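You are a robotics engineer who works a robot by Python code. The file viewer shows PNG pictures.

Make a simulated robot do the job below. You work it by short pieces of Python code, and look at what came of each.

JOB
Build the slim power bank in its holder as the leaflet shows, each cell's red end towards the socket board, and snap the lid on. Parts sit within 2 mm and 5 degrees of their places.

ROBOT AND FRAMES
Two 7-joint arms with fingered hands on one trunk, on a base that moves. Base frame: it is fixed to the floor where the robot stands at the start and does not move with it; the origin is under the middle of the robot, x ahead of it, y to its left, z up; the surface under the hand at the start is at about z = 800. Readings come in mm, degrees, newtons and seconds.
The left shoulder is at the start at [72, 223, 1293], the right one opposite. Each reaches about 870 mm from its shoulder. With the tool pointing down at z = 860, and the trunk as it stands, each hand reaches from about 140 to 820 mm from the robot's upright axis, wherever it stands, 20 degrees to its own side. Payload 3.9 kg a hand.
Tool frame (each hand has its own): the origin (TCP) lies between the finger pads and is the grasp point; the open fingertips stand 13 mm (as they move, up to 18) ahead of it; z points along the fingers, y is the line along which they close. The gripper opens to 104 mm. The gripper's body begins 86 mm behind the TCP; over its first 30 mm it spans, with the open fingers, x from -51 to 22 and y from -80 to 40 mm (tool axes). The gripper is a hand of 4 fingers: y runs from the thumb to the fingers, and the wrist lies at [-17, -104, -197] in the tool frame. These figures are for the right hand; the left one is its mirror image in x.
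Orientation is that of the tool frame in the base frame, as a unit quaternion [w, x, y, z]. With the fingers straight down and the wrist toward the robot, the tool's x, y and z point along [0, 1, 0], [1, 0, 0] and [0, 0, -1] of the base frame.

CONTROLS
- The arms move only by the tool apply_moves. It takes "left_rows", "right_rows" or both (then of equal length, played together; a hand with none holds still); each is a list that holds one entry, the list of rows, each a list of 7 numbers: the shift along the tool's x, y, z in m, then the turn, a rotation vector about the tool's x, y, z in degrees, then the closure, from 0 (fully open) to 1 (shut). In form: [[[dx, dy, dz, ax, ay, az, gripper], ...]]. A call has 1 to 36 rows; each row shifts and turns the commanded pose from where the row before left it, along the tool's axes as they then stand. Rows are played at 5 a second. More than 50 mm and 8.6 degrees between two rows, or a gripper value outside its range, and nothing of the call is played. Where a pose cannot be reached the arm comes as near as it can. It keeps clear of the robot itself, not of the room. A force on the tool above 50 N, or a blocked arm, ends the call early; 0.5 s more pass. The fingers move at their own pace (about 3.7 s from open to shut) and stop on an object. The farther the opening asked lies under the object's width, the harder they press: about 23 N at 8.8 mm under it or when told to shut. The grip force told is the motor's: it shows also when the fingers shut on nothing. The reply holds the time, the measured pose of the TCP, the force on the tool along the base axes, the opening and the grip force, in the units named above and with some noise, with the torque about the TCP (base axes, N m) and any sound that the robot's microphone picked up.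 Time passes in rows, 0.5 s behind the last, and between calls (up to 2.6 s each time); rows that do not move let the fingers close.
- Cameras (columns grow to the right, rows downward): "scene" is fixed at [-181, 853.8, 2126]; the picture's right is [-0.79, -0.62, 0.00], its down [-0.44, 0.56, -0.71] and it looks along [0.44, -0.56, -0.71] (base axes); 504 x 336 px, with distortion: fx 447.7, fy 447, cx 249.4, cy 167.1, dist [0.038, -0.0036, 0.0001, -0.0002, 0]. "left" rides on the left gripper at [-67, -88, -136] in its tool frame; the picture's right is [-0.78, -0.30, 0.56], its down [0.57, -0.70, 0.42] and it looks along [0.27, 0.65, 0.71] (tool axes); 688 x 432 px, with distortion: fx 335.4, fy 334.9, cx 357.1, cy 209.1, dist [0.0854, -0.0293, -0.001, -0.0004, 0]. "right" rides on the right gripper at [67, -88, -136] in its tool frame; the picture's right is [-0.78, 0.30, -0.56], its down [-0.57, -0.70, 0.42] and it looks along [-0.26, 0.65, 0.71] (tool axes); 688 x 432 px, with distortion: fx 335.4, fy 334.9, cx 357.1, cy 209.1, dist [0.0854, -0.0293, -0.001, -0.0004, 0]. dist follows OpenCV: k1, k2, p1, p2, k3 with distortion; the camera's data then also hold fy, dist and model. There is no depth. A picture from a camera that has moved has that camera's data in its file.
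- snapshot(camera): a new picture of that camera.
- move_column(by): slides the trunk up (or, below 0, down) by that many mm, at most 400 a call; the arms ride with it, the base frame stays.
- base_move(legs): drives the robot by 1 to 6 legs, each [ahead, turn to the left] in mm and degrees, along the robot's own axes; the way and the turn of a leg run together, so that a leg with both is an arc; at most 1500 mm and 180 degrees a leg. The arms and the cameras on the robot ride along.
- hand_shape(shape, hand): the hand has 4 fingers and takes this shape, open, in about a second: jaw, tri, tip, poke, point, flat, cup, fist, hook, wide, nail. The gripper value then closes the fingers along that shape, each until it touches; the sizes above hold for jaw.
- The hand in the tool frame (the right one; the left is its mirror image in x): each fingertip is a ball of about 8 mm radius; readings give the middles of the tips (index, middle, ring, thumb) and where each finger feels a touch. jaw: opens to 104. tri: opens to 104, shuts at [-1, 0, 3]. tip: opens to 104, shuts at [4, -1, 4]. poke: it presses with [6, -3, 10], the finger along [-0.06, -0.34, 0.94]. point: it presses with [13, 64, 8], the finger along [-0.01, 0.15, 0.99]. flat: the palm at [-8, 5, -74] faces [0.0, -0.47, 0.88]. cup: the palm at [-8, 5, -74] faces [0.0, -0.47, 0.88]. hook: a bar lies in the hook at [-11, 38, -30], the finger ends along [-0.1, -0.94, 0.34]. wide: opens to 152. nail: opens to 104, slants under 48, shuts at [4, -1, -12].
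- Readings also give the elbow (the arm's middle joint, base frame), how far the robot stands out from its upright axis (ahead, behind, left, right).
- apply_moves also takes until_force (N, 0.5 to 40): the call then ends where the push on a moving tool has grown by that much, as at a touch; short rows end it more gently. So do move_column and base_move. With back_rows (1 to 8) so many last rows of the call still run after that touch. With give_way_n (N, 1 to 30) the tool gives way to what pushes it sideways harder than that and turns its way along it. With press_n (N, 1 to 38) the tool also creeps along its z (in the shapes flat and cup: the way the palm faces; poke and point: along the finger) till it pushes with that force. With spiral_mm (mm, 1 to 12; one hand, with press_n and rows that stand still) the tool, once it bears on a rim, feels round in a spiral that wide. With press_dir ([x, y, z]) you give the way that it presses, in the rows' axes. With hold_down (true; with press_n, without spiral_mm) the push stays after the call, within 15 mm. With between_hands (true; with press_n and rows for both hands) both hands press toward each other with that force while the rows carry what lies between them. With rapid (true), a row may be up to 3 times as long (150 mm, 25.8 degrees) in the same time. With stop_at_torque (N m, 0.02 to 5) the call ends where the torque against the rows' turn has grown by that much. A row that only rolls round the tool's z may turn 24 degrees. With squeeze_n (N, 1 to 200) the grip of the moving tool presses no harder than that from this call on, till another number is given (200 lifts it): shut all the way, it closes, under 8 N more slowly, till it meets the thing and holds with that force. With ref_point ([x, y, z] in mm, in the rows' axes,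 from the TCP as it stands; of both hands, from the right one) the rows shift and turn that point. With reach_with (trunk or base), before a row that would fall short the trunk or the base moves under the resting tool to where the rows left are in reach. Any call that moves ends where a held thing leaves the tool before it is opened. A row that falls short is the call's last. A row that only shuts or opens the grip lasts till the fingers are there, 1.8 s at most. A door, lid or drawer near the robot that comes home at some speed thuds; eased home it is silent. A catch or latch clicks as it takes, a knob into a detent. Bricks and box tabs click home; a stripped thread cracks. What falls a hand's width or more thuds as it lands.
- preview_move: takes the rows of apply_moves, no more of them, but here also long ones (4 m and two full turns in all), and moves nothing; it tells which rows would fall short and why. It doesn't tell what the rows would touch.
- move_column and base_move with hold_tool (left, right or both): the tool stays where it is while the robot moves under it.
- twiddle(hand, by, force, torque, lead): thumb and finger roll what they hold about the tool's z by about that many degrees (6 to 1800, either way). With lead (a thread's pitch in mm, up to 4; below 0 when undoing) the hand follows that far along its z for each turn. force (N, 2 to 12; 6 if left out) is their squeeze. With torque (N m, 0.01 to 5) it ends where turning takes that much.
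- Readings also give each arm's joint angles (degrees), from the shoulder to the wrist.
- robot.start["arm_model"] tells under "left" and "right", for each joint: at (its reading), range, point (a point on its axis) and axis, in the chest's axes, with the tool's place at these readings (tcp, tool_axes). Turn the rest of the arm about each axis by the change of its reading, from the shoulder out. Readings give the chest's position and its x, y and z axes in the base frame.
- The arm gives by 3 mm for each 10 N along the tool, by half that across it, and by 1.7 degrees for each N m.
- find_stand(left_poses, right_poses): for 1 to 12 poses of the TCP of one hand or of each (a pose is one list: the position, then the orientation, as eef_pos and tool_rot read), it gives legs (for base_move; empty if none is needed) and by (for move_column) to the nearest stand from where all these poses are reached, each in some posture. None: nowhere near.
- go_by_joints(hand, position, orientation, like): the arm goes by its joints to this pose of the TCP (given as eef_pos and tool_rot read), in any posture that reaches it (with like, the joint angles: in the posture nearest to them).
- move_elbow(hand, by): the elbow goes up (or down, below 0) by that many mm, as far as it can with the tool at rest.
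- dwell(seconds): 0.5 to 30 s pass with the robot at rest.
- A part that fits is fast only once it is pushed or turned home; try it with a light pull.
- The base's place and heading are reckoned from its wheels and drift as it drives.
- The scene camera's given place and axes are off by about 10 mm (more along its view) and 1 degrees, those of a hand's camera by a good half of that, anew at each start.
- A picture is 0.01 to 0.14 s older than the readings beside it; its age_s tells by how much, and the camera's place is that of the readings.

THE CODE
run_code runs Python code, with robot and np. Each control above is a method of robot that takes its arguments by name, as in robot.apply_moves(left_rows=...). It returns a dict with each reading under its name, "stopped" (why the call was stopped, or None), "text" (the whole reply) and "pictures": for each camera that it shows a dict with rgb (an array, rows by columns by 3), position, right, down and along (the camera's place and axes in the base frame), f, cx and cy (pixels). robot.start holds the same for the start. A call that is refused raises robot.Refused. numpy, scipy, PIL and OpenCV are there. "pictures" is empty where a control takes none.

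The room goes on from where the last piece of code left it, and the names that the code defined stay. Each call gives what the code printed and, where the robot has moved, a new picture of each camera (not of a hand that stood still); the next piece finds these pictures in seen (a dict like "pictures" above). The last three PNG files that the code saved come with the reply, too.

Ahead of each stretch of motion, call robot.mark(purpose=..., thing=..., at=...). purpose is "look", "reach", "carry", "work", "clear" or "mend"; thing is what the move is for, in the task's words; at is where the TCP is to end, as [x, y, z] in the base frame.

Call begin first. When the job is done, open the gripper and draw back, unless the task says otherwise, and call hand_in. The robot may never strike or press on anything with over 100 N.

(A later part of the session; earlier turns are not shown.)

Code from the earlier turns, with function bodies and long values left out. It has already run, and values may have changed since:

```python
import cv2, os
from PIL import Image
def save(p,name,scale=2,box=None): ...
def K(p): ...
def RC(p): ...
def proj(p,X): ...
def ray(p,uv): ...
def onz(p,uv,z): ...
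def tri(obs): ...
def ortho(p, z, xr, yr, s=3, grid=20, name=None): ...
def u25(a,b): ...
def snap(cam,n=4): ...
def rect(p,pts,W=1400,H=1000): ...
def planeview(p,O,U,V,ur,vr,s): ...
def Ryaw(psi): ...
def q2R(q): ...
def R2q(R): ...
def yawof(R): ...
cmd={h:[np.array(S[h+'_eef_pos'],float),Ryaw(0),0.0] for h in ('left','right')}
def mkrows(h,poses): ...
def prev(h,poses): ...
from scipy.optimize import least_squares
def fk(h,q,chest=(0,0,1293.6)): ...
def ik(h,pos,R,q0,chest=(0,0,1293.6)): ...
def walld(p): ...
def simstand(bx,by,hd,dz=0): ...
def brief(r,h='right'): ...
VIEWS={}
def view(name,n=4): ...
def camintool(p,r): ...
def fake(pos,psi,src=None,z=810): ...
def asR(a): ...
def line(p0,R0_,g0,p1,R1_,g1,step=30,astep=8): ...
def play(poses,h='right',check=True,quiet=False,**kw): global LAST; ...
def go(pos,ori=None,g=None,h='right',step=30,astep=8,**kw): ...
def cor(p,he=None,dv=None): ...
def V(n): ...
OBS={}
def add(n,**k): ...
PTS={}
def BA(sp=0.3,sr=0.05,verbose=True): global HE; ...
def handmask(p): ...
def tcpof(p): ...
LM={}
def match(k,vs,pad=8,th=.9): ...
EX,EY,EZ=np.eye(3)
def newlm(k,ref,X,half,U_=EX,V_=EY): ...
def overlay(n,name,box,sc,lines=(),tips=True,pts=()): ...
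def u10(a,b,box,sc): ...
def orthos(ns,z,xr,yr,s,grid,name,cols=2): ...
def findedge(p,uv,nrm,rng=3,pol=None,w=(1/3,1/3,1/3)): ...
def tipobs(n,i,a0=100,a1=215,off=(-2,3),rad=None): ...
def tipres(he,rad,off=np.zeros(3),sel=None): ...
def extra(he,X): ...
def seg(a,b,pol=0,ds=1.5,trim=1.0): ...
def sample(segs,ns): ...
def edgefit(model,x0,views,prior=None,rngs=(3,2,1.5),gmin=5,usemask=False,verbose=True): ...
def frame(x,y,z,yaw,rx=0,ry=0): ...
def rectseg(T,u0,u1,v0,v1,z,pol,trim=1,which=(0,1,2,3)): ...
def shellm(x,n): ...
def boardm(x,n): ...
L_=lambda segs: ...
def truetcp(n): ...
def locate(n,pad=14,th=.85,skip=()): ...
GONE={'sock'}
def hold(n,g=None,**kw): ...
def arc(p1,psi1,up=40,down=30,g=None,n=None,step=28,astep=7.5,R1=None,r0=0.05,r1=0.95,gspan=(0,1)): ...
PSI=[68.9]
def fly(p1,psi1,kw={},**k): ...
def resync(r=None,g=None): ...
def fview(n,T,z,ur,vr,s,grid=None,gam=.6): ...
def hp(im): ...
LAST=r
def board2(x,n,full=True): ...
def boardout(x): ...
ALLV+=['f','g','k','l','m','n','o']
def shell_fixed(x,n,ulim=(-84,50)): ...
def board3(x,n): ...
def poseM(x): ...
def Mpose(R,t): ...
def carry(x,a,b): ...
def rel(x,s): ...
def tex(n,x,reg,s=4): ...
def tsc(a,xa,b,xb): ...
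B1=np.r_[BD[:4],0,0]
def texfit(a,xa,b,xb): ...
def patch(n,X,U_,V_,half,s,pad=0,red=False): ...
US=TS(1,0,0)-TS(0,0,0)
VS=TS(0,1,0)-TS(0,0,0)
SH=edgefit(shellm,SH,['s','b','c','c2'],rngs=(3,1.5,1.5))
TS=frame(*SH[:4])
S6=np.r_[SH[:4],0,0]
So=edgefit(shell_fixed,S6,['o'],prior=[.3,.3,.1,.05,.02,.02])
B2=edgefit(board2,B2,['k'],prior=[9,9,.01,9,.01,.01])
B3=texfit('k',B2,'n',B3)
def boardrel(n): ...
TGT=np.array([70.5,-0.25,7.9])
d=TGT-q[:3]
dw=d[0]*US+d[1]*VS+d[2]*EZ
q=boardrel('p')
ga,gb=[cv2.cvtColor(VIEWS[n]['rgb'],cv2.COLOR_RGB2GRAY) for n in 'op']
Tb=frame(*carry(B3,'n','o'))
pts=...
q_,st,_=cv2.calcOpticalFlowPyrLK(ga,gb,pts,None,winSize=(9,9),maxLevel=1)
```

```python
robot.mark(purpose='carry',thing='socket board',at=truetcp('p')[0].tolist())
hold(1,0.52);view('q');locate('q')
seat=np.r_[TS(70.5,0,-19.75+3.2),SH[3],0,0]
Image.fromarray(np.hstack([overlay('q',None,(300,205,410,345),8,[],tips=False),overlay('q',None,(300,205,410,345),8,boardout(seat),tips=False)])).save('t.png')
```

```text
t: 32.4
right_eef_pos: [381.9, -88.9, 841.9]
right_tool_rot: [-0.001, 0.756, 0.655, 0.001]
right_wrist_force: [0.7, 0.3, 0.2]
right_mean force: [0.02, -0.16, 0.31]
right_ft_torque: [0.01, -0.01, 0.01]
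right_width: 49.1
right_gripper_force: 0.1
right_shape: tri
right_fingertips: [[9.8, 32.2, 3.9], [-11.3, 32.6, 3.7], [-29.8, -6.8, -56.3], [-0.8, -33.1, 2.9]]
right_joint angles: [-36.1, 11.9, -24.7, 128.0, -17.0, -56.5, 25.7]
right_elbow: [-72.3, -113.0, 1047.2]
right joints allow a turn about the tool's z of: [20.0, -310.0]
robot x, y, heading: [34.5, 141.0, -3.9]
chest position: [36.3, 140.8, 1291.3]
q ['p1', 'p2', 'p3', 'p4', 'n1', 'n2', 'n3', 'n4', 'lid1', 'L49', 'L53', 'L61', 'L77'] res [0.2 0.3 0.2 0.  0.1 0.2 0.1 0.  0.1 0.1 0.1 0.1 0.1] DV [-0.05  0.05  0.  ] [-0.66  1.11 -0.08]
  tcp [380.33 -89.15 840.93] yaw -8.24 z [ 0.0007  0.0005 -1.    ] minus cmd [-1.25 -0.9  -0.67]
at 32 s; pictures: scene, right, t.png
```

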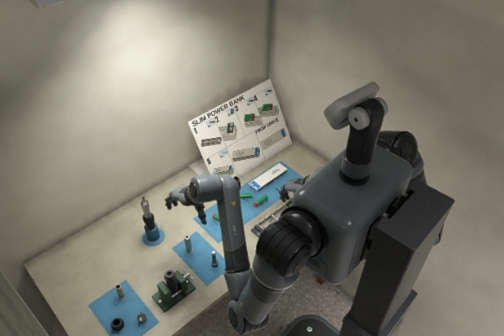

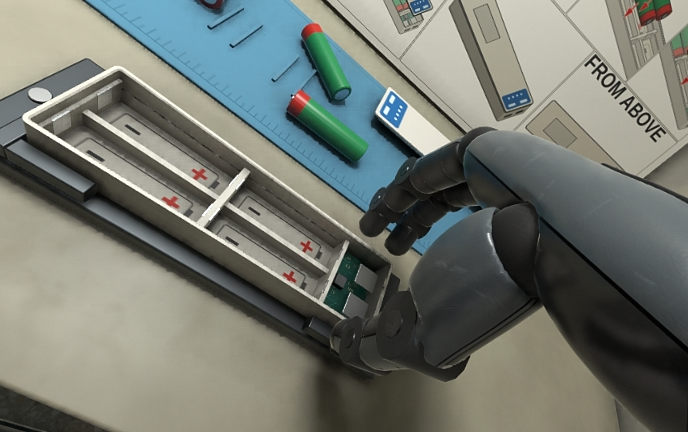

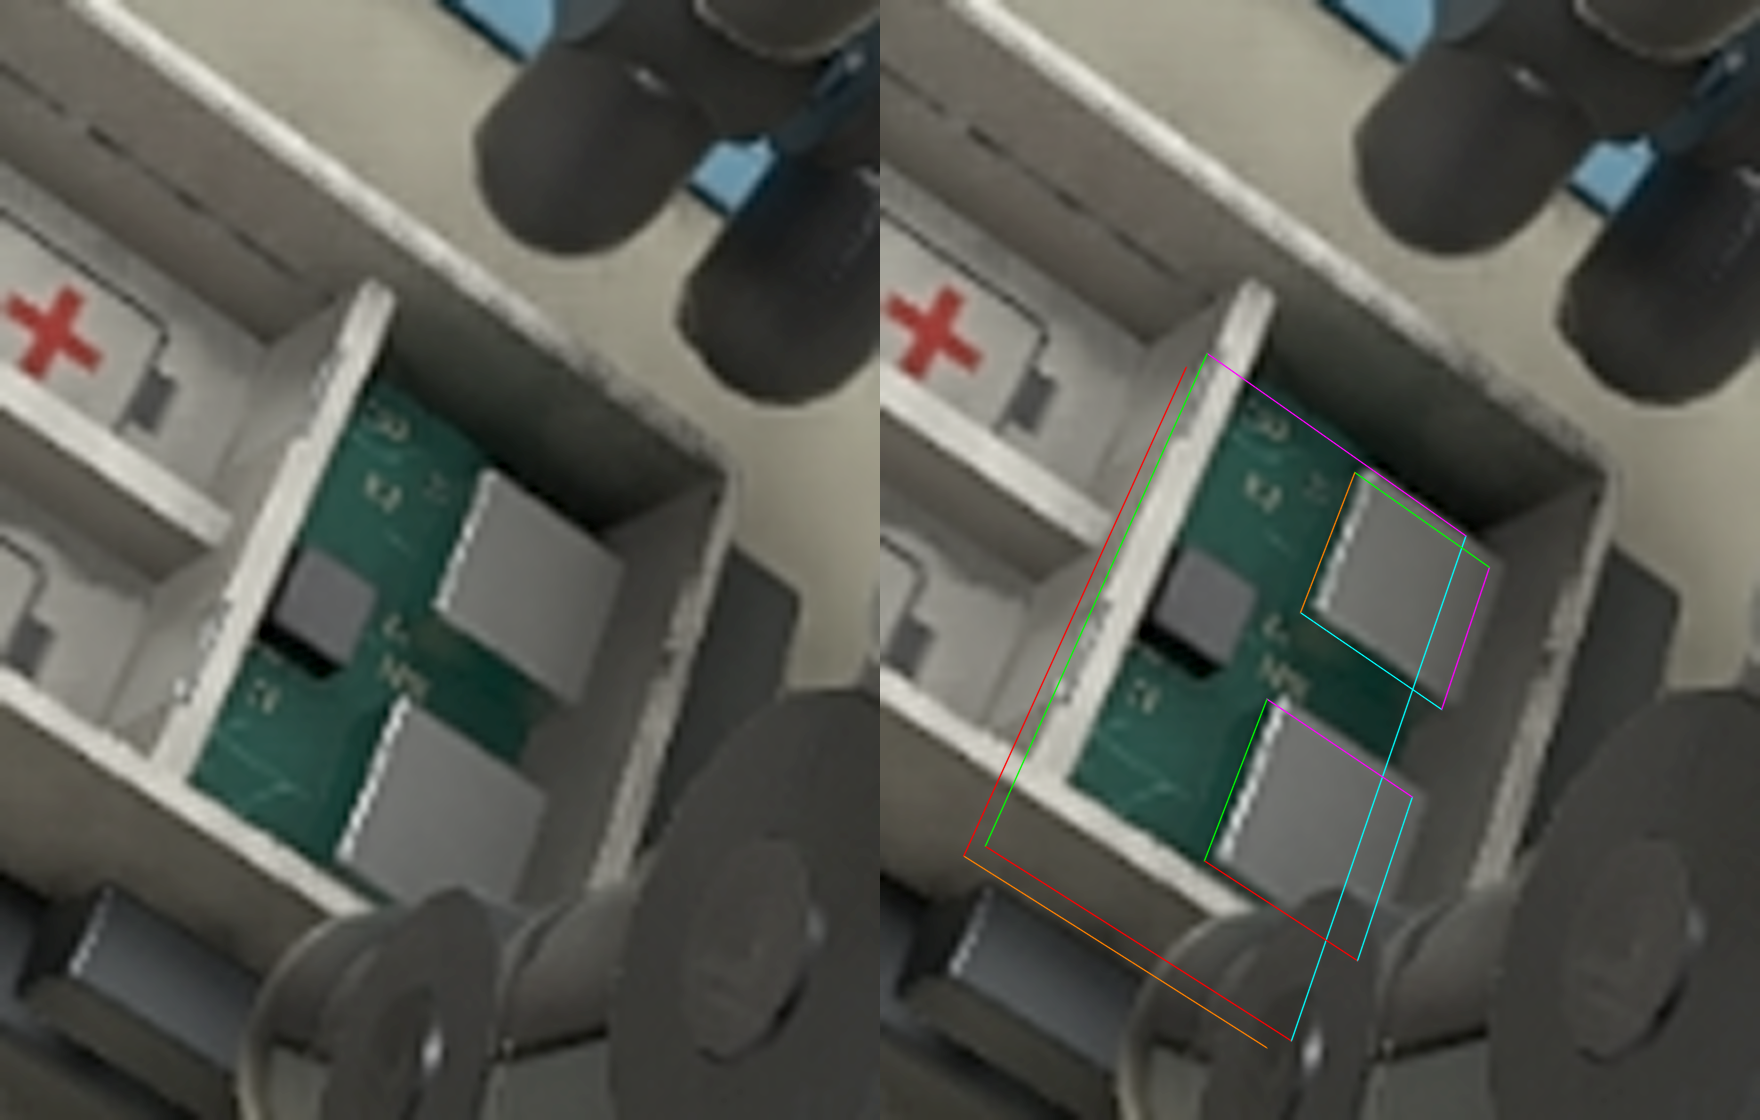

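```python
def board4(x,n):
    T=frame(*x[:6]);h=5.55;a,b,c,d=-.32,13.23,3.68,16.47
    return rectseg(T,a,b,c,d,h,1)+[seg(T(b,-c,h),T(a,-c,h),1),seg(T(a,-c,h),T(a,-d,h),1)]
def board_in(n):
    x=seat+[0.9,-1.,.5,0,0,0];x=edgefit(board4,x,[n],prior=[9,9,.01,9,.01,.01]);print('board',rel(x,S6).round(2))
board_in('q')
T,R=truetcp('q');err=T-cmd['right'][0];Rc=cmd['right'][1]
Pt=TS(73.3,0,-10.5+7.4+5)-Rc@np.array([-.2,-33,2.9])-err*.7;print(Pt)
robot.mark(purpose='work',thing='socket board (press home)',at=(Pt-[0,0,5]).tolist())
p0=cmd['right'][0];g=cmd['right'][2];dxy=(Pt-p0)*[1,1,0]
play([(p0+[0,0,5],Rc,g),(p0+dxy*.25+[0,0,8],Rc,g),(p0+dxy*.65+[0,0,7],Rc,g),(p0+dxy*.95+[0,0,2],Rc,g),(Pt,Rc,g)],quiet=True)
view('r');T,R=locate('r');print('thumb in shell',rel(np.r_[T+R@LAST['right_fingertips'][3],0,0,0],S6)[:3].round(1))
```

```text
n 81 rms 0.14 sd [0.08 0.07 0.01 0.35 0.01 0.01]
board [ 71.11   0.66 -16.05  -0.43   0.    -0.  ]
[412.9254988  -94.97320933 835.53369037]
r ['p1', 'p2', 'p3', 'p4', 'n1', 'n3', 'n4', 'lid1', 'L49', 'L53', 'L61', 'L77'] res [0.2 0.2 0.2 0.3 0.3 0.1 0.2 0.1 0.2 0.1 0.1 0.2] DV [0.02 0.02 0.07] [ 1.4  -1.1  -0.43]
  tcp [412.65 -96.13 834.81] yaw -8.27 z [ 0.0015  0.001  -1.    ] minus cmd [-0.28 -1.16 -0.72]
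thumb in shell [74.4  0.6  1.6]
at 34 s; pictures: scene, right
```

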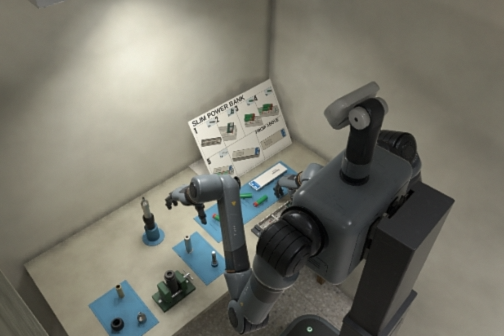

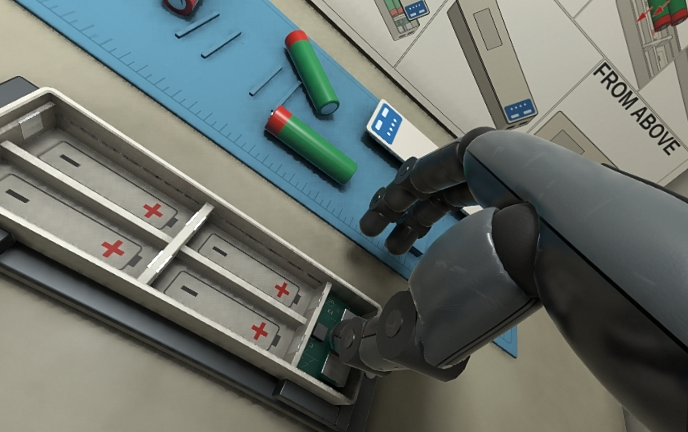

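```python
p0=cmd['right'][0]-1.5*US
r=play([(p0-[0,0,1.5*i],Rc,g) for i in range(1,11)],until_force=15)
if r['stopped']: resync()
view('t');T,R=locate('t');print('thumb in shell',rel(np.r_[T+R@LAST['right_fingertips'][3],0,0,0],S6)[:3].round(1))
Image.fromarray(np.hstack([overlay(n,None,(280,280,390,410),8,boardout(seat),tips=False) for n in 'rt'])).save('t.png')
```

```text
t: 36.0
right_eef_pos: [414.4, -93.0, 833.9]
right_tool_rot: [-0.001, 0.756, 0.655, -0.001]
right_wrist_force: [0.0, 0.6, 0.2]
right_ft_torque: [-0.01, -0.02, 0.04]
right_width: 48.4
right_gripper_force: 0.0
right_shape: tri
right_fingertips: [[9.8, 32.2, 3.9], [-10.6, 33.3, 4.3], [-29.7, -8.0, -53.7], [0.8, -31.5, 3.2]]
right_joint angles: [-28.7, 13.1, -23.6, 123.0, -14.2, -58.5, 27.4]
right_elbow: [-36.5, -124.3, 1032.4]
right joints allow a turn about the tool's z of: [30.0, -300.0]
robot x, y, heading: [34.6, 141.0, -3.9]
chest position: [36.6, 140.8, 1290.9]
heard: snap
stopped in row 8 (right hand): the force on the tool changed by as much as was asked; the commanded pose now lies on the row's line, as far along as the tool got
t ['p1', 'p2', 'p3', 'p4', 'n1', 'n2', 'n3', 'n4', 'lid1', 'L49', 'L53', 'L61', 'L77'] res [0.  0.1 0.1 0.2 0.2 0.1 0.1 0.1 0.2 0.2 0.2 0.2 0.2] DV [-0.01  0.16  0.14] [-0.44 -0.77 -0.39]
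  tcp [414.31 -93.39 832.31] yaw -8.18 z [-0.0032 -0.0007 -1.    ] minus cmd [-0.09 -0.39 -1.59]
thumb in shell [69.9  3.4 -1.1]
at 36 s; pictures: scene, t.png
```

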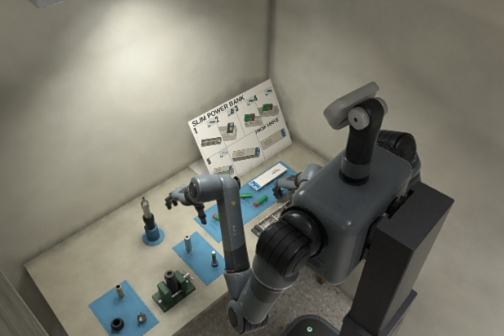

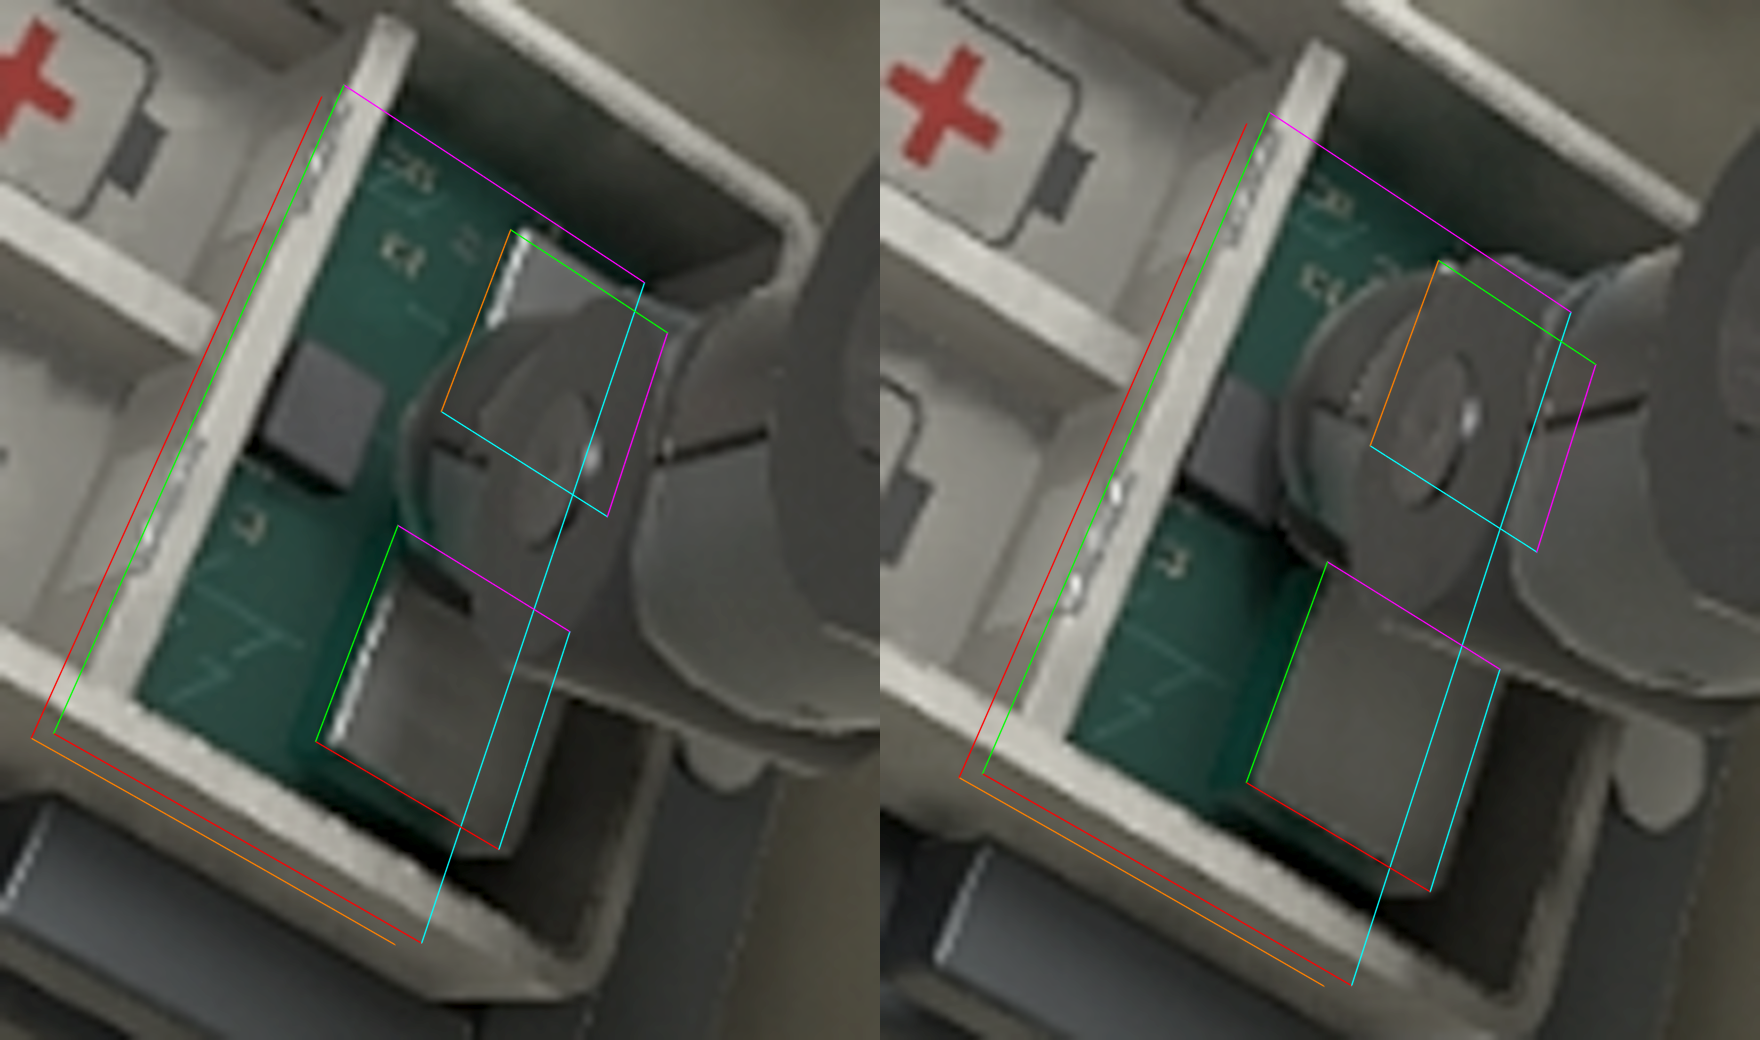

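```python
def cellpts(x,dims,p):
    # x: cx,cy,cz,heading of red end,pitch ; returns points,tangents,tags
    r_,L,Lr=dims;c=np.array(x[:3]);h,pt=np.radians(x[3:5]);a=np.array([np.cos(h)*np.cos(pt),np.sin(h)*np.cos(pt),np.sin(pt)])
    w=p['position']-c;wa=w@a;w=w-wa*a;D=np.linalg.norm(w);e1=w/D;e2=np.cross(a,e1);ph=np.arccos(r_/D)
    X=[];Tn=[];tag=[]
    for sg in (1,-1):
        for s in np.linspace(-L/2+2,L/2-2,30): X.append(c+s*a+r_*(np.cos(ph)*e1+sg*np.sin(ph)*e2));Tn.append(a*-sg);tag.append(0)
    for s,sg,tg in ((L/2,1,1),(-L/2,-1,2),(L/2-Lr,1,3)):
        for t_ in np.linspace(-ph*.75,ph*.75,16): X.append(c+s*a+r_*(np.cos(t_)*e1+np.sin(t_)*e2));Tn.append(sg*(-np.sin(t_)*e1+np.cos(t_)*e2));tag.append(tg)
    return np.array(X),np.array(Tn),np.array(tag)
def cellobs(x,dims,n,rg,mask=True):
    p=V(n);X,Tn,tag=cellpts(x,dims,p);uv=proj(p,X);d=proj(p,X+.1*Tn)-uv;d/=np.linalg.norm(d,axis=1)[:,None]+1e-12;N=np.c_[d[:,1],-d[:,0]]
    f=p['rgb'].astype(np.float32);R_,G_,B_=f[...,0],f[...,1],f[...,2]
    ch=np.maximum(np.maximum(G_-np.maximum(R_,B_),.5*(R_-np.maximum(G_,B_))),0)
    e,g=findedge({'rgb':np.dstack([ch]*3)},uv,N,rg,1)
    e2,g2=findedge(p,uv,N,rg,1,w=(-.5,.5,0));e[tag==3]=e2[tag==3];g[tag==3]=g2[tag==3]
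    ok=g>4
    if mask:
        if 'mask' not in VIEWS[n]: VIEWS[n]['mask']=handmask(VIEWS[n])
        ok&=VIEWS[n]['mask'][np.clip(uv[:,1],0,431).astype(int),np.clip(uv[:,0],0,687).astype(int)]==0
    return p,e,N,ok
def cellres(x,dims,o):
    p,e,N,ok=o;r=((proj(p,cellpts(x,dims,p)[0])-e)*N).sum(1)[ok];return r/(1+(r/.4)**2)**.35
CL=[]
for a,b in (((584,308),(473,363)),((588,438),(678,370)),((755,510),(753,633)),((641,636),(720,759))):
    A=onz(V('b'),u25(*a),810.5);B=onz(V('b'),u25(*b),810.5);CL.append(np.r_[(A+B)/2,np.degrees(np.arctan2(*(A-B)[1::-1])),0])
dims=np.array([9.1,65,9.]);vs=['s','a','b','c','d','k']
for rg in (4,2,1.5):
    ob=[[cellobs(CL[i],dims,n,rg) for n in vs] for i in range(4)]
    s=least_squares(lambda y:np.concatenate([cellres(np.r_[y[4*i:4*i+4],0],y[16:],o) for i in range(4) for o in ob[i]]),np.r_[np.concatenate([c[:4] for c in CL]),dims])
    CL=[np.r_[s.x[4*i:4*i+4],0] for i in range(4)];dims=s.x[16:]
print(np.array(CL).round(2),dims.round(2),s.fun.std(),len(s.fun))
def cellout(x,n):
    X,_,tag=cellpts(x,dims,V(n));return [X[[0,29]],X[[30,59]],X[tag==1],X[tag==2],X[tag==3]]
overlay('k','t.png',(290,0,420,220),6,sum([cellout(c,'k') for c in CL],[]),tips=False)
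def pv(seq):
    sv=(list(cmd['right']),PSI[0]);allp=[]
    for pos,psi in seq:
        ps=arc(pos,psi,up=50,down=40,step=120,astep=45);allp+=ps;cmd['right']=list(ps[-1]);PSI[0]=psi;print(len(allp),end=' ')
    cmd['right'],PSI[0]=sv;print(prev('right',allp)['text'].split('\n')[0])
pl=lambda u,v_:TS(u,v_,10);pk=lambda i:CL[i][:3]+[0,0,4]
pv([(pk(1),-83),(pl(-49,11),-9)])
pv([(pk(0),93),(pl(-49,11),-9)])
pv([(pk(3),-7),(pl(-49,11),171),(pk(2),131),(pl(20,11),-9)])
pv([(pk(1),97),(pl(20,-11),171),([550,-170,817],170),(pl(0,0),-9)])
pv([([550,-170,817],-10),(pl(0,0),171)])
```

```text
[[ 572.33  121.27  811.87   -3.66    0.  ]
 [ 582.86   74.57  810.87 -169.07    0.  ]
 [ 574.12  -12.56  812.59   46.66    0.  ]
 [ 494.48  -28.77  810.69   82.57    0.  ]] [ 7.01 64.5  16.06] 0.24616650529700734 467
4 7 every row is in reach
4 7 every row is in reach
3 9 12 16 every row is in reach
4 8 12 18 every row is in reach
3 9 every row is in reach
at 36 s; pictures: scene, t.png
```

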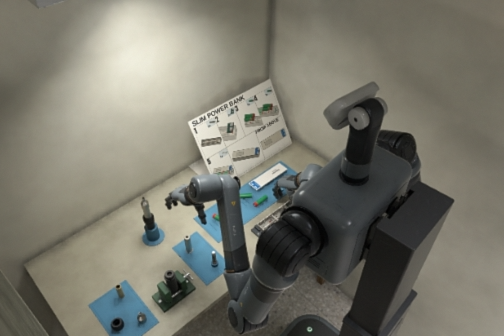

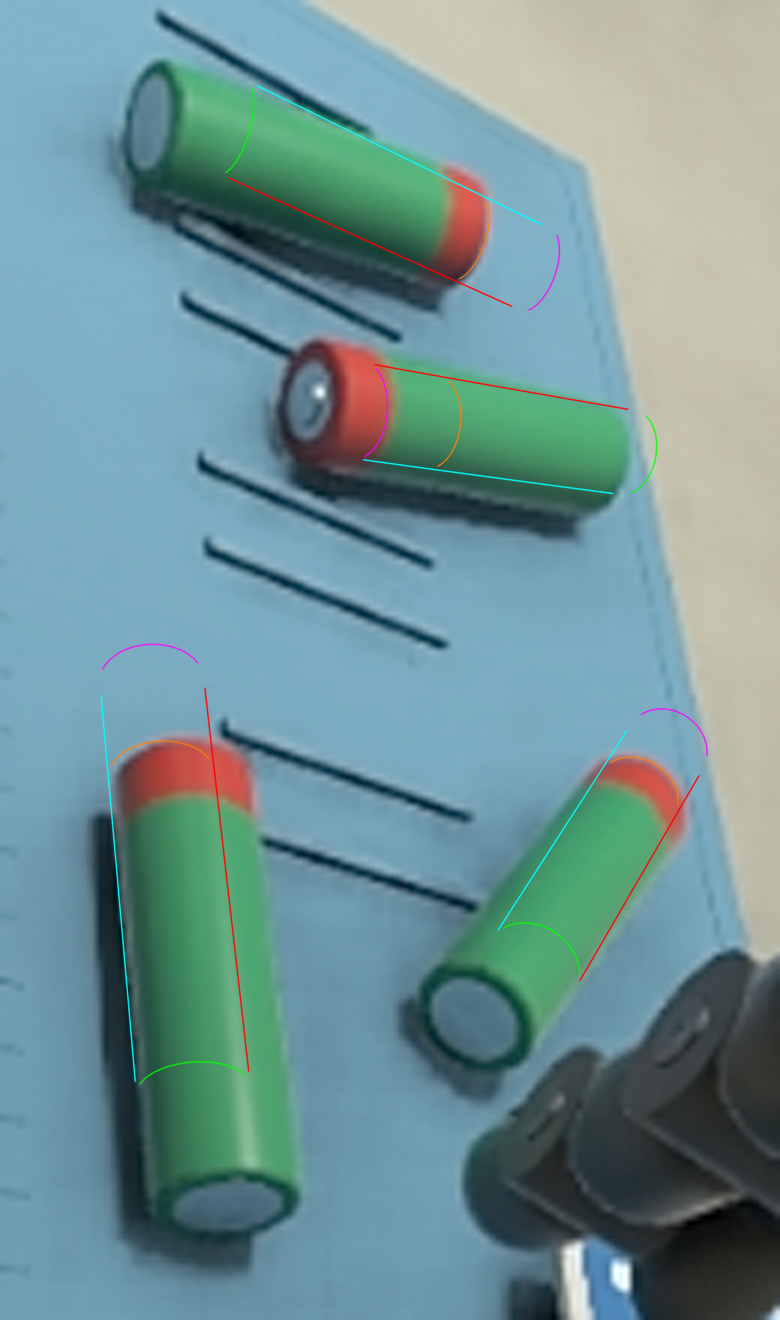

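```python
def cellobs(x,dims,n,rg,mask=True,sel=None):
    p=V(n);X,Tn,tag=cellpts(x,dims,p);uv=proj(p,X);d=proj(p,X+.1*Tn)-uv;d/=np.linalg.norm(d,axis=1)[:,None]+1e-12;N=np.c_[d[:,1],-d[:,0]]
    N*=np.sign(((proj(p,x[:3])-uv)*N).sum(1))[:,None]
    f=p['rgb'].astype(np.float32);R_,G_,B_=f[...,0],f[...,1],f[...,2]
    ch=np.maximum(np.maximum(G_-np.maximum(R_,B_),.5*(R_-np.maximum(G_,B_))),0)
    e,g=findedge({'rgb':np.dstack([ch]*3)},uv,N,rg,1)
    e2,g2=findedge(p,uv,N,rg,1,w=(-.5,.5,0));e[tag==3]=e2[tag==3];g[tag==3]=g2[tag==3]
    ok=g>2.5
    if mask:
        if 'mask' not in VIEWS[n]: VIEWS[n]['mask']=handmask(VIEWS[n])
        ok&=VIEWS[n]['mask'][np.clip(uv[:,1],0,431).astype(int),np.clip(uv[:,0],0,687).astype(int)]==0
    if sel is not None: ok&=sel(X,uv,tag)
    return p,e,N,ok
CL=[]
for a,b in (((584,308),(473,363)),((588,438),(678,370)),((755,510),(753,633)),((641,636),(720,759))):
    A=onz(V('b'),u25(*a),810.5);B=onz(V('b'),u25(*b),810.5);CL.append(np.r_[(A+B)/2,np.degrees(np.arctan2(*(A-B)[1::-1])),0])
dims=np.array([9.1,65,9.]);vs=['s','a','b','c','d','k']
for rg in (4,2,1.5):
    ob=[[cellobs(CL[i],dims,n,rg) for n in vs] for i in range(4)]
    s=least_squares(lambda y:np.concatenate([cellres(np.r_[y[4*i:4*i+4],0],y[16:],o) for i in range(4) for o in ob[i]]),np.r_[np.concatenate([c[:4] for c in CL]),dims])
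    CL=[np.r_[s.x[4*i:4*i+4],0] for i in range(4)];dims=s.x[16:]
print(np.array(CL).round(2),dims.round(2),s.fun.std(),len(s.fun))
overlay('k','t.png',(290,0,420,220),6,sum([cellout(c,'k') for c in CL],[]),tips=False);
```

```text
[[ 555.24  119.36  811.73    4.05    0.  ]
 [ 572.25   71.24  811.5  -172.23    0.  ]
 [ 562.39  -23.84  811.18   43.2     0.  ]
 [ 495.86  -44.91  810.9    82.45    0.  ]] [ 8.44 63.57  8.83] 0.23204907508844347 2393
at 36 s; pictures: t.png
```

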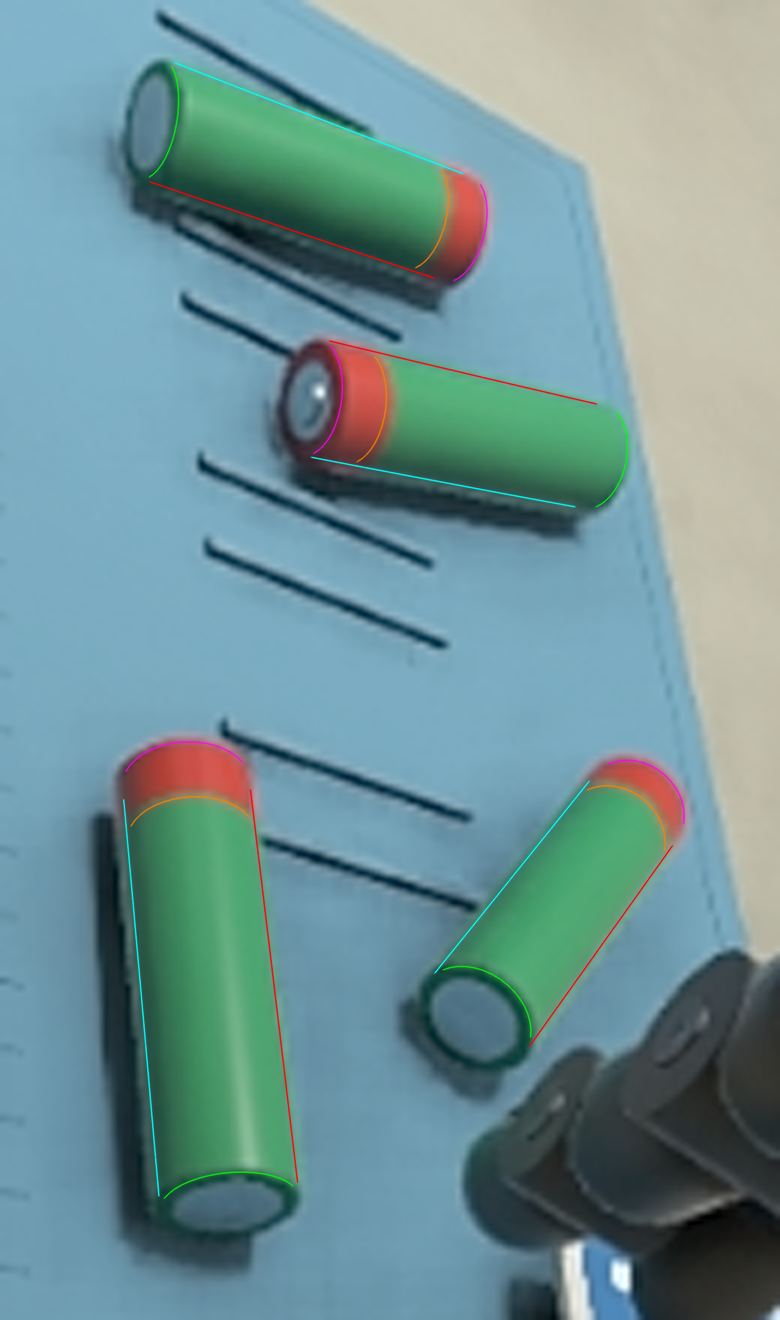

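```python
def pickpose(c,psi,dz=0.3):
    return np.r_[c[:2],811.0+dz]-Ryaw(psi)@np.array([-1,-.4,3.4])
def fitcell(x,n,zfix=True,rngs=(4,2,1.5),mask=True,sel=None,prior=(9,9,.01,9,.01)):
    x0=np.array(x,float);x=x0.copy()
    for rg in rngs:
        o=cellobs(x,dims,n,rg,mask,sel)
        s=least_squares(lambda y:np.r_[cellres(y[:5],[y[5],y[6],dims[2]+(y[6]-dims[1])/2],o),(y[:5]-x0)/np.array(prior)*.5,(y[5]-8.7)/.5,(y[6]-64)/.15],np.r_[x,8.7,64]);x=s.x[:5]
    print('cell',x.round(2),s.x[5:].round(2),'n',[int(o[3][cellpts(x,dims,o[0])[2]==t_].sum()) for t_ in range(4)],'rms',s.fun.std().round(2));return x
psi=CL[1][3]+270;Pg=pickpose(CL[1],psi);print(psi,Pg)
robot.mark(purpose='reach',thing='first cell',at=Pg.tolist())
ps=arc(Pg+[0,0,16],psi,up=70,down=45,g=0.70,gspan=(.15,.7),r0=.12);print(np.array([a[0] for a in ps]).round()[:6])
play(ps);PSI[0]=psi;view('c1a');locate('c1a')
overlay('c1a','t.png',(270,170,450,380),6,cellout(CL[1],'c1a'));
```

```text
97.77021682727352 [571.20910111  71.50268033 814.7       ]
[[415. -93. 840.]
 [416. -91. 846.]
 [419. -88. 853.]
 [424. -83. 859.]
 [431. -75. 865.]
 [440. -66. 870.]]
t: 40.4
right_eef_pos: [570.7, 70.6, 829.0]
right_tool_rot: [0.001, -0.065, 0.998, 0.0]
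right_wrist_force: [-0.4, 0.4, 0.3]
right_ft_torque: [0.01, -0.01, 0.0]
right_width: 31.9
right_gripper_force: 0.2
right_shape: tri
right_fingertips: [[9.3, 23.1, 4.1], [-10.8, 22.5, 4.5], [-29.7, -8.0, -53.7], [-0.1, -24.4, 3.0]]
right_joint angles: [35.2, 22.3, -40.4, 76.2, 73.0, -73.5, -67.2]
right_elbow: [280.8, -168.0, 1086.3]
right joints allow a turn about the tool's z of: [120.0, -60.0]
robot x, y, heading: [34.5, 141.0, -3.9]
chest position: [36.4, 140.7, 1291.1]
c1a ['m1'] res [0.1] DV [-0.    0.06  0.02] [-0.4  -0.22 -0.27]
  tcp [572.25  71.92 828.17] yaw 97.48 z [ 0.0015  0.0006 -1.    ] minus cmd [ 1.04  0.41 -2.53]
at 40 s; pictures: scene, right, t.png
```

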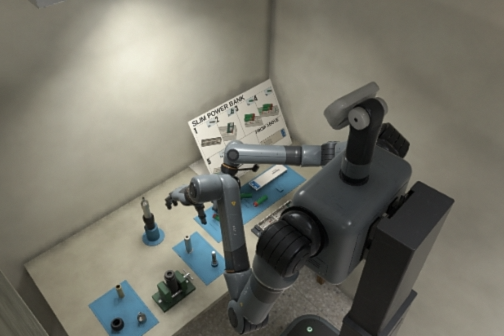

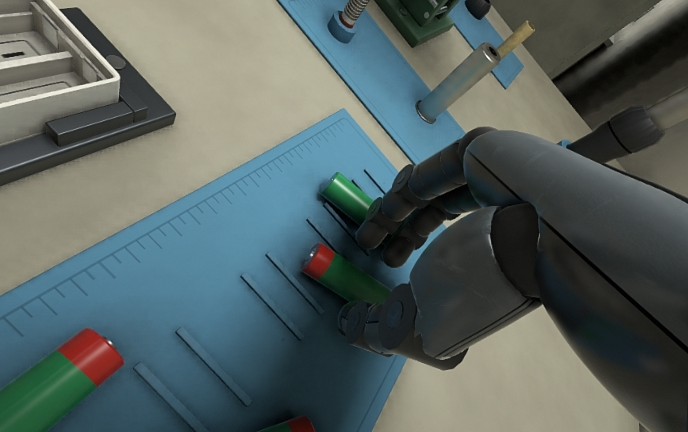

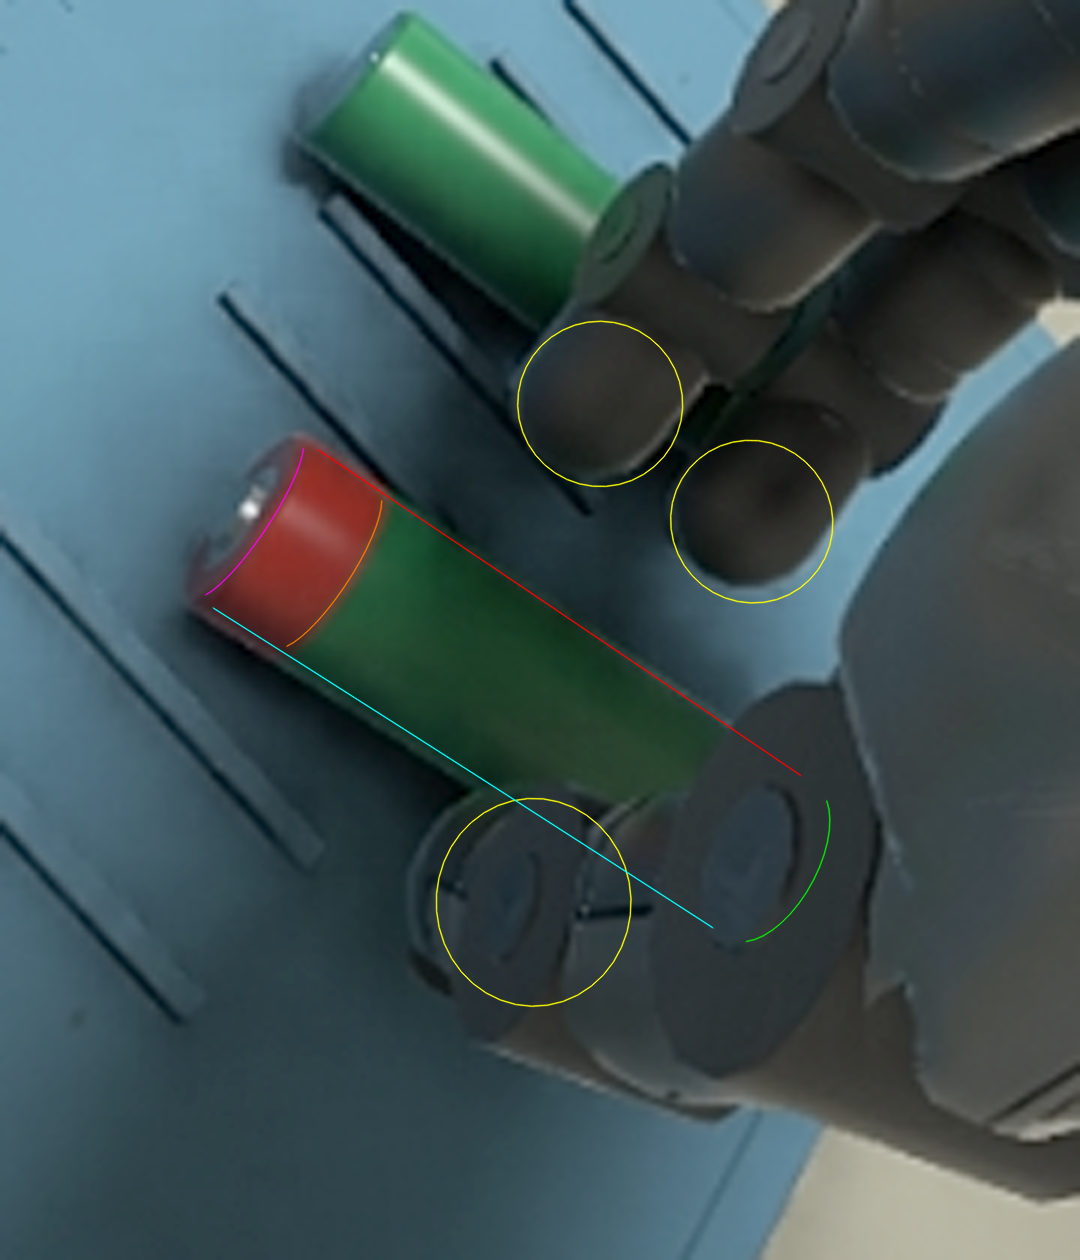

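```python
import time
ALLV+=['q','r','c1a']
m1,m2=PTS['m1'],PTS['m2'];print(m1,m2,PTS['m3'])
MV=(m2-m1)*[1,1,0];MV/=np.linalg.norm(MV);MU=np.cross(MV,EZ);zm=801.5
TM=lambda a,b,c=0:np.r_[m1[:2],zm]+a*MU+b*MV+c*EZ
Image.fromarray(np.vstack([fview(n,TM,0,(-10,290),(-10,120),4,(range(0,290,20),range(0,120,20)),gam=.8) for n in ('c','k','c1a')])).save('t.png')
```

```text
[497.34176115 197.12018431 801.05811327] [643.4053178  173.80578423 801.55520236] [594.45394489 208.98732338 800.25437642]
at 40 s; pictures: t.png
```

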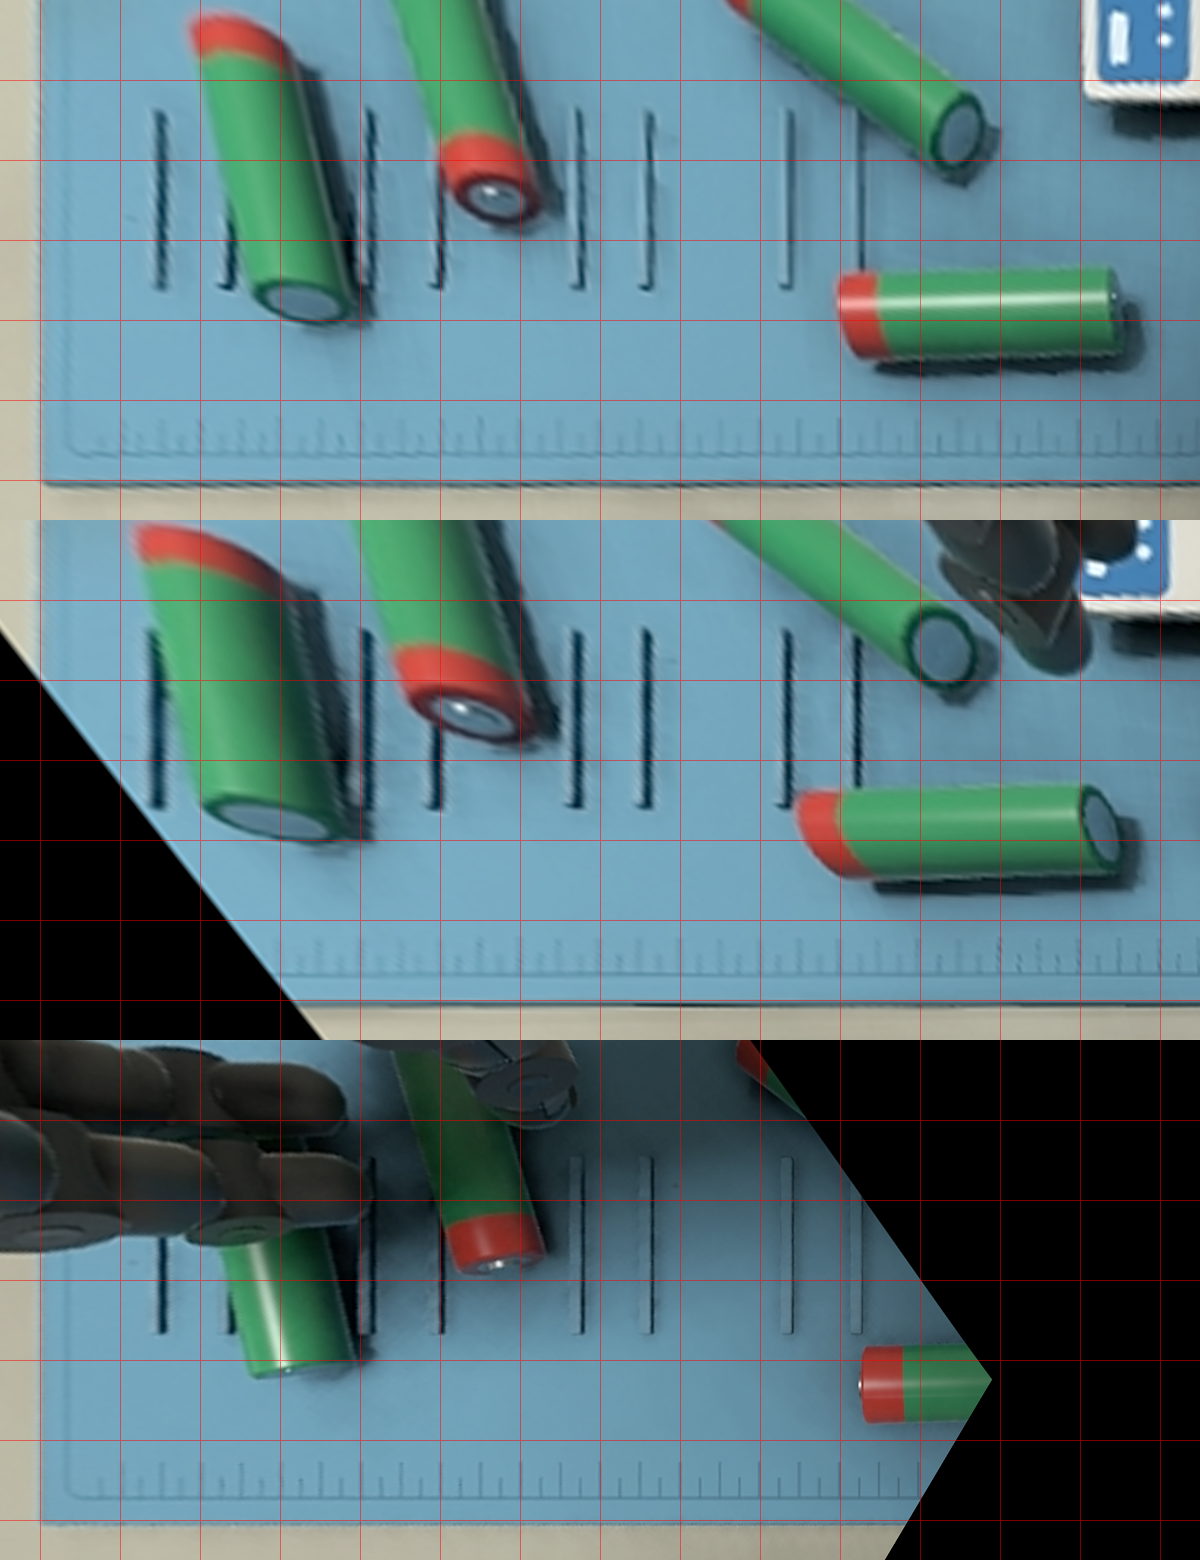

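```python
t0=time.time()
for a in range(12,400,28):
    newlm('R%d'%a,'c1a' if a<200 else ('r' if a<330 else 'k'),TM(a,10.5),(9,6),MU,MV)
for k in LM:
    if k[0]=='R': match(k,[n for n in ALLV if n not in ('s','a')],pad=7,th=.8)
def extra(he,X):
    r=[]
    for grp,sd in ((('m1','m2','m3','m4','m5'),.6),(('p1','p2','p3','p4','n1','n2','n3','n4'),.15),(('s1','s2'),.2),([k for k in X if k[0]=='R'],.15)):
        z=np.array([X[k][2] for k in grp if k in X])
        if len(z): r.append((z-z.mean())/sd)
    r.append(tipres(he,7.5)/3)
    return np.concatenate(r)
def refit():
    global SH,TS,S6,US,VS,CL,dims
    BA(sp=.6,sr=.08)
    SH=edgefit(shellm,SH,['s','b','c','c2'],rngs=(3,1.5,1.5),verbose=False);print(SH.round(2));TS=frame(*SH[:4]);S6=np.r_[SH[:4],0,0]
    US=TS(1,0,0)-TS(0,0,0);VS=TS(0,1,0)-TS(0,0,0)
    for rg in (2,1.5):
        ob=[[cellobs(CL[i],dims,n,rg) for n in ['s','a','b','c','d','k']] for i in range(4)]
        s=least_squares(lambda y:np.concatenate([cellres(np.r_[y[4*i:4*i+4],0],y[16:],o) for i in range(4) for o in ob[i]]),np.r_[np.concatenate([c[:4] for c in CL]),dims])
        CL=[np.r_[s.x[4*i:4*i+4],0] for i in range(4)];dims=s.x[16:]
    print(np.array(CL).round(2))
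refit()
for k in LM:
    if k[0]=='R': print(k,PTS[k].round(1),len(OBS[k]))
print(truetcp('c1a')[0],time.time()-t0)
```

```text
HE [0.37 0.57 0.21] [-4.02 -1.63 -7.2 ] sd [0.1  0.09 0.12] [0.46 0.48 0.64] tool [ 5.95 -4.73 -3.6 ]
a 39 rms 0.07 [ 0.05 -0.02  0.03] [-0.53  0.76  0.11]
b 38 rms 0.06 [-0.05  0.01 -0.02] [-0.06 -0.06 -0.16]
c 28 rms 0.07 [ 0.06 -0.09 -0.05] [ 0.25 -1.15  0.48]
c1a 9 rms 0.16 [-0.01  0.05  0.03] [-0.33 -0.3  -0.08]
c2 28 rms 0.07 [ 0.04 -0.07 -0.04] [ 0.07 -1.    0.59]
d 27 rms 0.07 [-0.03  0.03  0.01] [ 0.82  0.14 -0.52]
e 22 rms 0.07 [-0.02  0.04  0.01] [ 0.13 -0.12  0.24]
f 19 rms 0.06 [-0.1   0.04 -0.01] [-0.11  0.9  -0.3 ]
g 18 rms 0.07 [ 0.03 -0.03 -0.04] [-0.02  0.21 -0.23]
k 24 rms 0.09 [ 0.06 -0.06  0.06] [-0.04  0.07 -1.32]
l 19 rms 0.14 [-0.04 -0.03  0.04] [-0.78 -0.52  0.99]
m 17 rms 0.06 [ 0.01  0.   -0.06] [-0.14  0.35  0.79]
n 18 rms 0.09 [ 0.02 -0.01 -0.05] [-0.22  0.39  0.75]
o 19 rms 0.09 [ 0.02 -0.02 -0.11] [ 1.07  0.31 -0.46]
p 13 rms 0.07 [-0.04  0.01 -0.02] [-0.6   1.08 -0.14]
q 19 rms 0.08 [-0.04  0.02 -0.  ] [-0.6   0.97 -0.13]
r 18 rms 0.13 [0.03 0.   0.07] [ 1.48 -1.16 -0.51]
s 39 rms 0.06 [-0.44  0.19  0.51] [-0.78  2.93  0.35]
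t 13 rms 0.08 [-0.01  0.14  0.13] [-0.4  -0.87 -0.46]
[390.73 -18.86 830.42 -98.94  86.4   24.19   1.99  53.83  -5.85 -16.15 -10.94   2.77   3.75   1.36]
[[ 554.65  119.57  811.68    4.2     0.  ]
 [ 571.8    71.49  811.47 -172.1     0.  ]
 [ 562.18  -23.66  811.19   43.38    0.  ]
 [ 495.7   -44.9   810.96   82.63    0.  ]]
R12 [505.7 183.1 801.8] 5
R40 [501.4 155.6 801.8] 9
R68 [497.  128.  801.8] 11
R96 [492.7 100.2 801.8] 12
R124 [488.3  72.7 801.8] 15
R152 [484.   45.  801.8] 15
R180 [479.7  17.3 801.8] 15
R208 [474.3  -9.9 801.8] 15
R236 [469.9 -37.5 801.8] 14
R264 [465.6 -65.2 801.8] 11
R292 [461.7 -92.9 801.5] 1
R320 [ 457.3 -120.5  801.5] 1
R348 [ 452.9 -148.3  801.8] 8
R376 [ 448.4 -175.9  801.8] 5
[572.34124962  71.87736834 828.39432193] 21.69040322303772
at 40 s; pictures: none, as the robot has not moved
```

```python
def descend_grip(i,na,nb,sq=4,dz=0.3):
    T,R=truetcp(na);Pg=pickpose(CL[i],PSI[0],dz);d=Pg-T
    go(cmd['right'][0]+d,step=5.5,quiet=True);view(nb+'0',2);T,R=locate(nb+'0',pad=7,th=.8);print('off',(T-Pg).round(2),LAST['right_wrist_force'])
    if abs(T-Pg)[2]>1.3: return False
    hold(2,1.0,squeeze_n=sq);view(nb);locate(nb,pad=7,th=.8);return True
ok=descend_grip(1,'c1a','c1b')
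if ok:
    overlay('c1b','t.png',(270,170,450,380),6,cellout(CL[1],'c1b'));
```

```text
c1b0 ['m1', 'R12', 'R40', 'R68', 'R96', 'R124', 'R152', 'R180', 'R208'] res [0.6 0.1 0.2 0.1 0.1 0.1 0.1 0.  0. ] DV [-0.04  0.03 -0.02] [-0.61  0.67  0.16]
  tcp [571.06  70.03 815.94] yaw 97.37 z [ 0.0054  0.006  -1.    ] minus cmd [ 1.44 -1.35 -1.06]
off [ 0.31 -1.72  1.24] [-0.8, -2.1, 4.1]
t: 43.1
right_eef_pos: [569.3, 71.4, 817.0]
right_tool_rot: [0.002, -0.065, 0.998, 0.002]
right_wrist_force: [-0.8, 2.5, 2.8]
right_mean force: [-0.54, 1.11, 3.15]
right_ft_torque: [0.09, 0.03, -0.02]
right_width: 14.7
right_gripper_force: 3.6
right_shape: tri
right_fingertips: [[8.5, 17.4, 4.0], [-10.9, 13.7, 4.1], [-29.5, -7.7, -58.0], [-0.2, -16.1, 3.1]]
right_touch: [[9.5, 16.0, 10.8], [-11.0, 8.4, 4.1], -, [-0.4, -9.2, 2.1]]
right_joint angles: [34.9, 21.5, -40.8, 74.1, 72.9, -72.2, -68.8]
right_elbow: [283.0, -168.1, 1079.8]
right joints allow a turn about the tool's z of: [110.0, -50.0]
robot x, y, heading: [34.5, 141.0, -3.9]
chest position: [35.1, 141.2, 1292.1]
c1b ['m1', 'R12', 'R40', 'R68', 'R96', 'R124', 'R152', 'R180'] res [0.6 0.2 0.3 0.1 0.2 0.1 0.1 0.2] DV [0.03 0.13 0.01] [-0.86  0.83 -1.44]
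  tcp [570.81  72.49 815.93] yaw 97.46 z [ 0.0022  0.0017 -1.    ] minus cmd [ 1.19  1.12 -1.07]
at 43 s; pictures: scene, right, t.png
```

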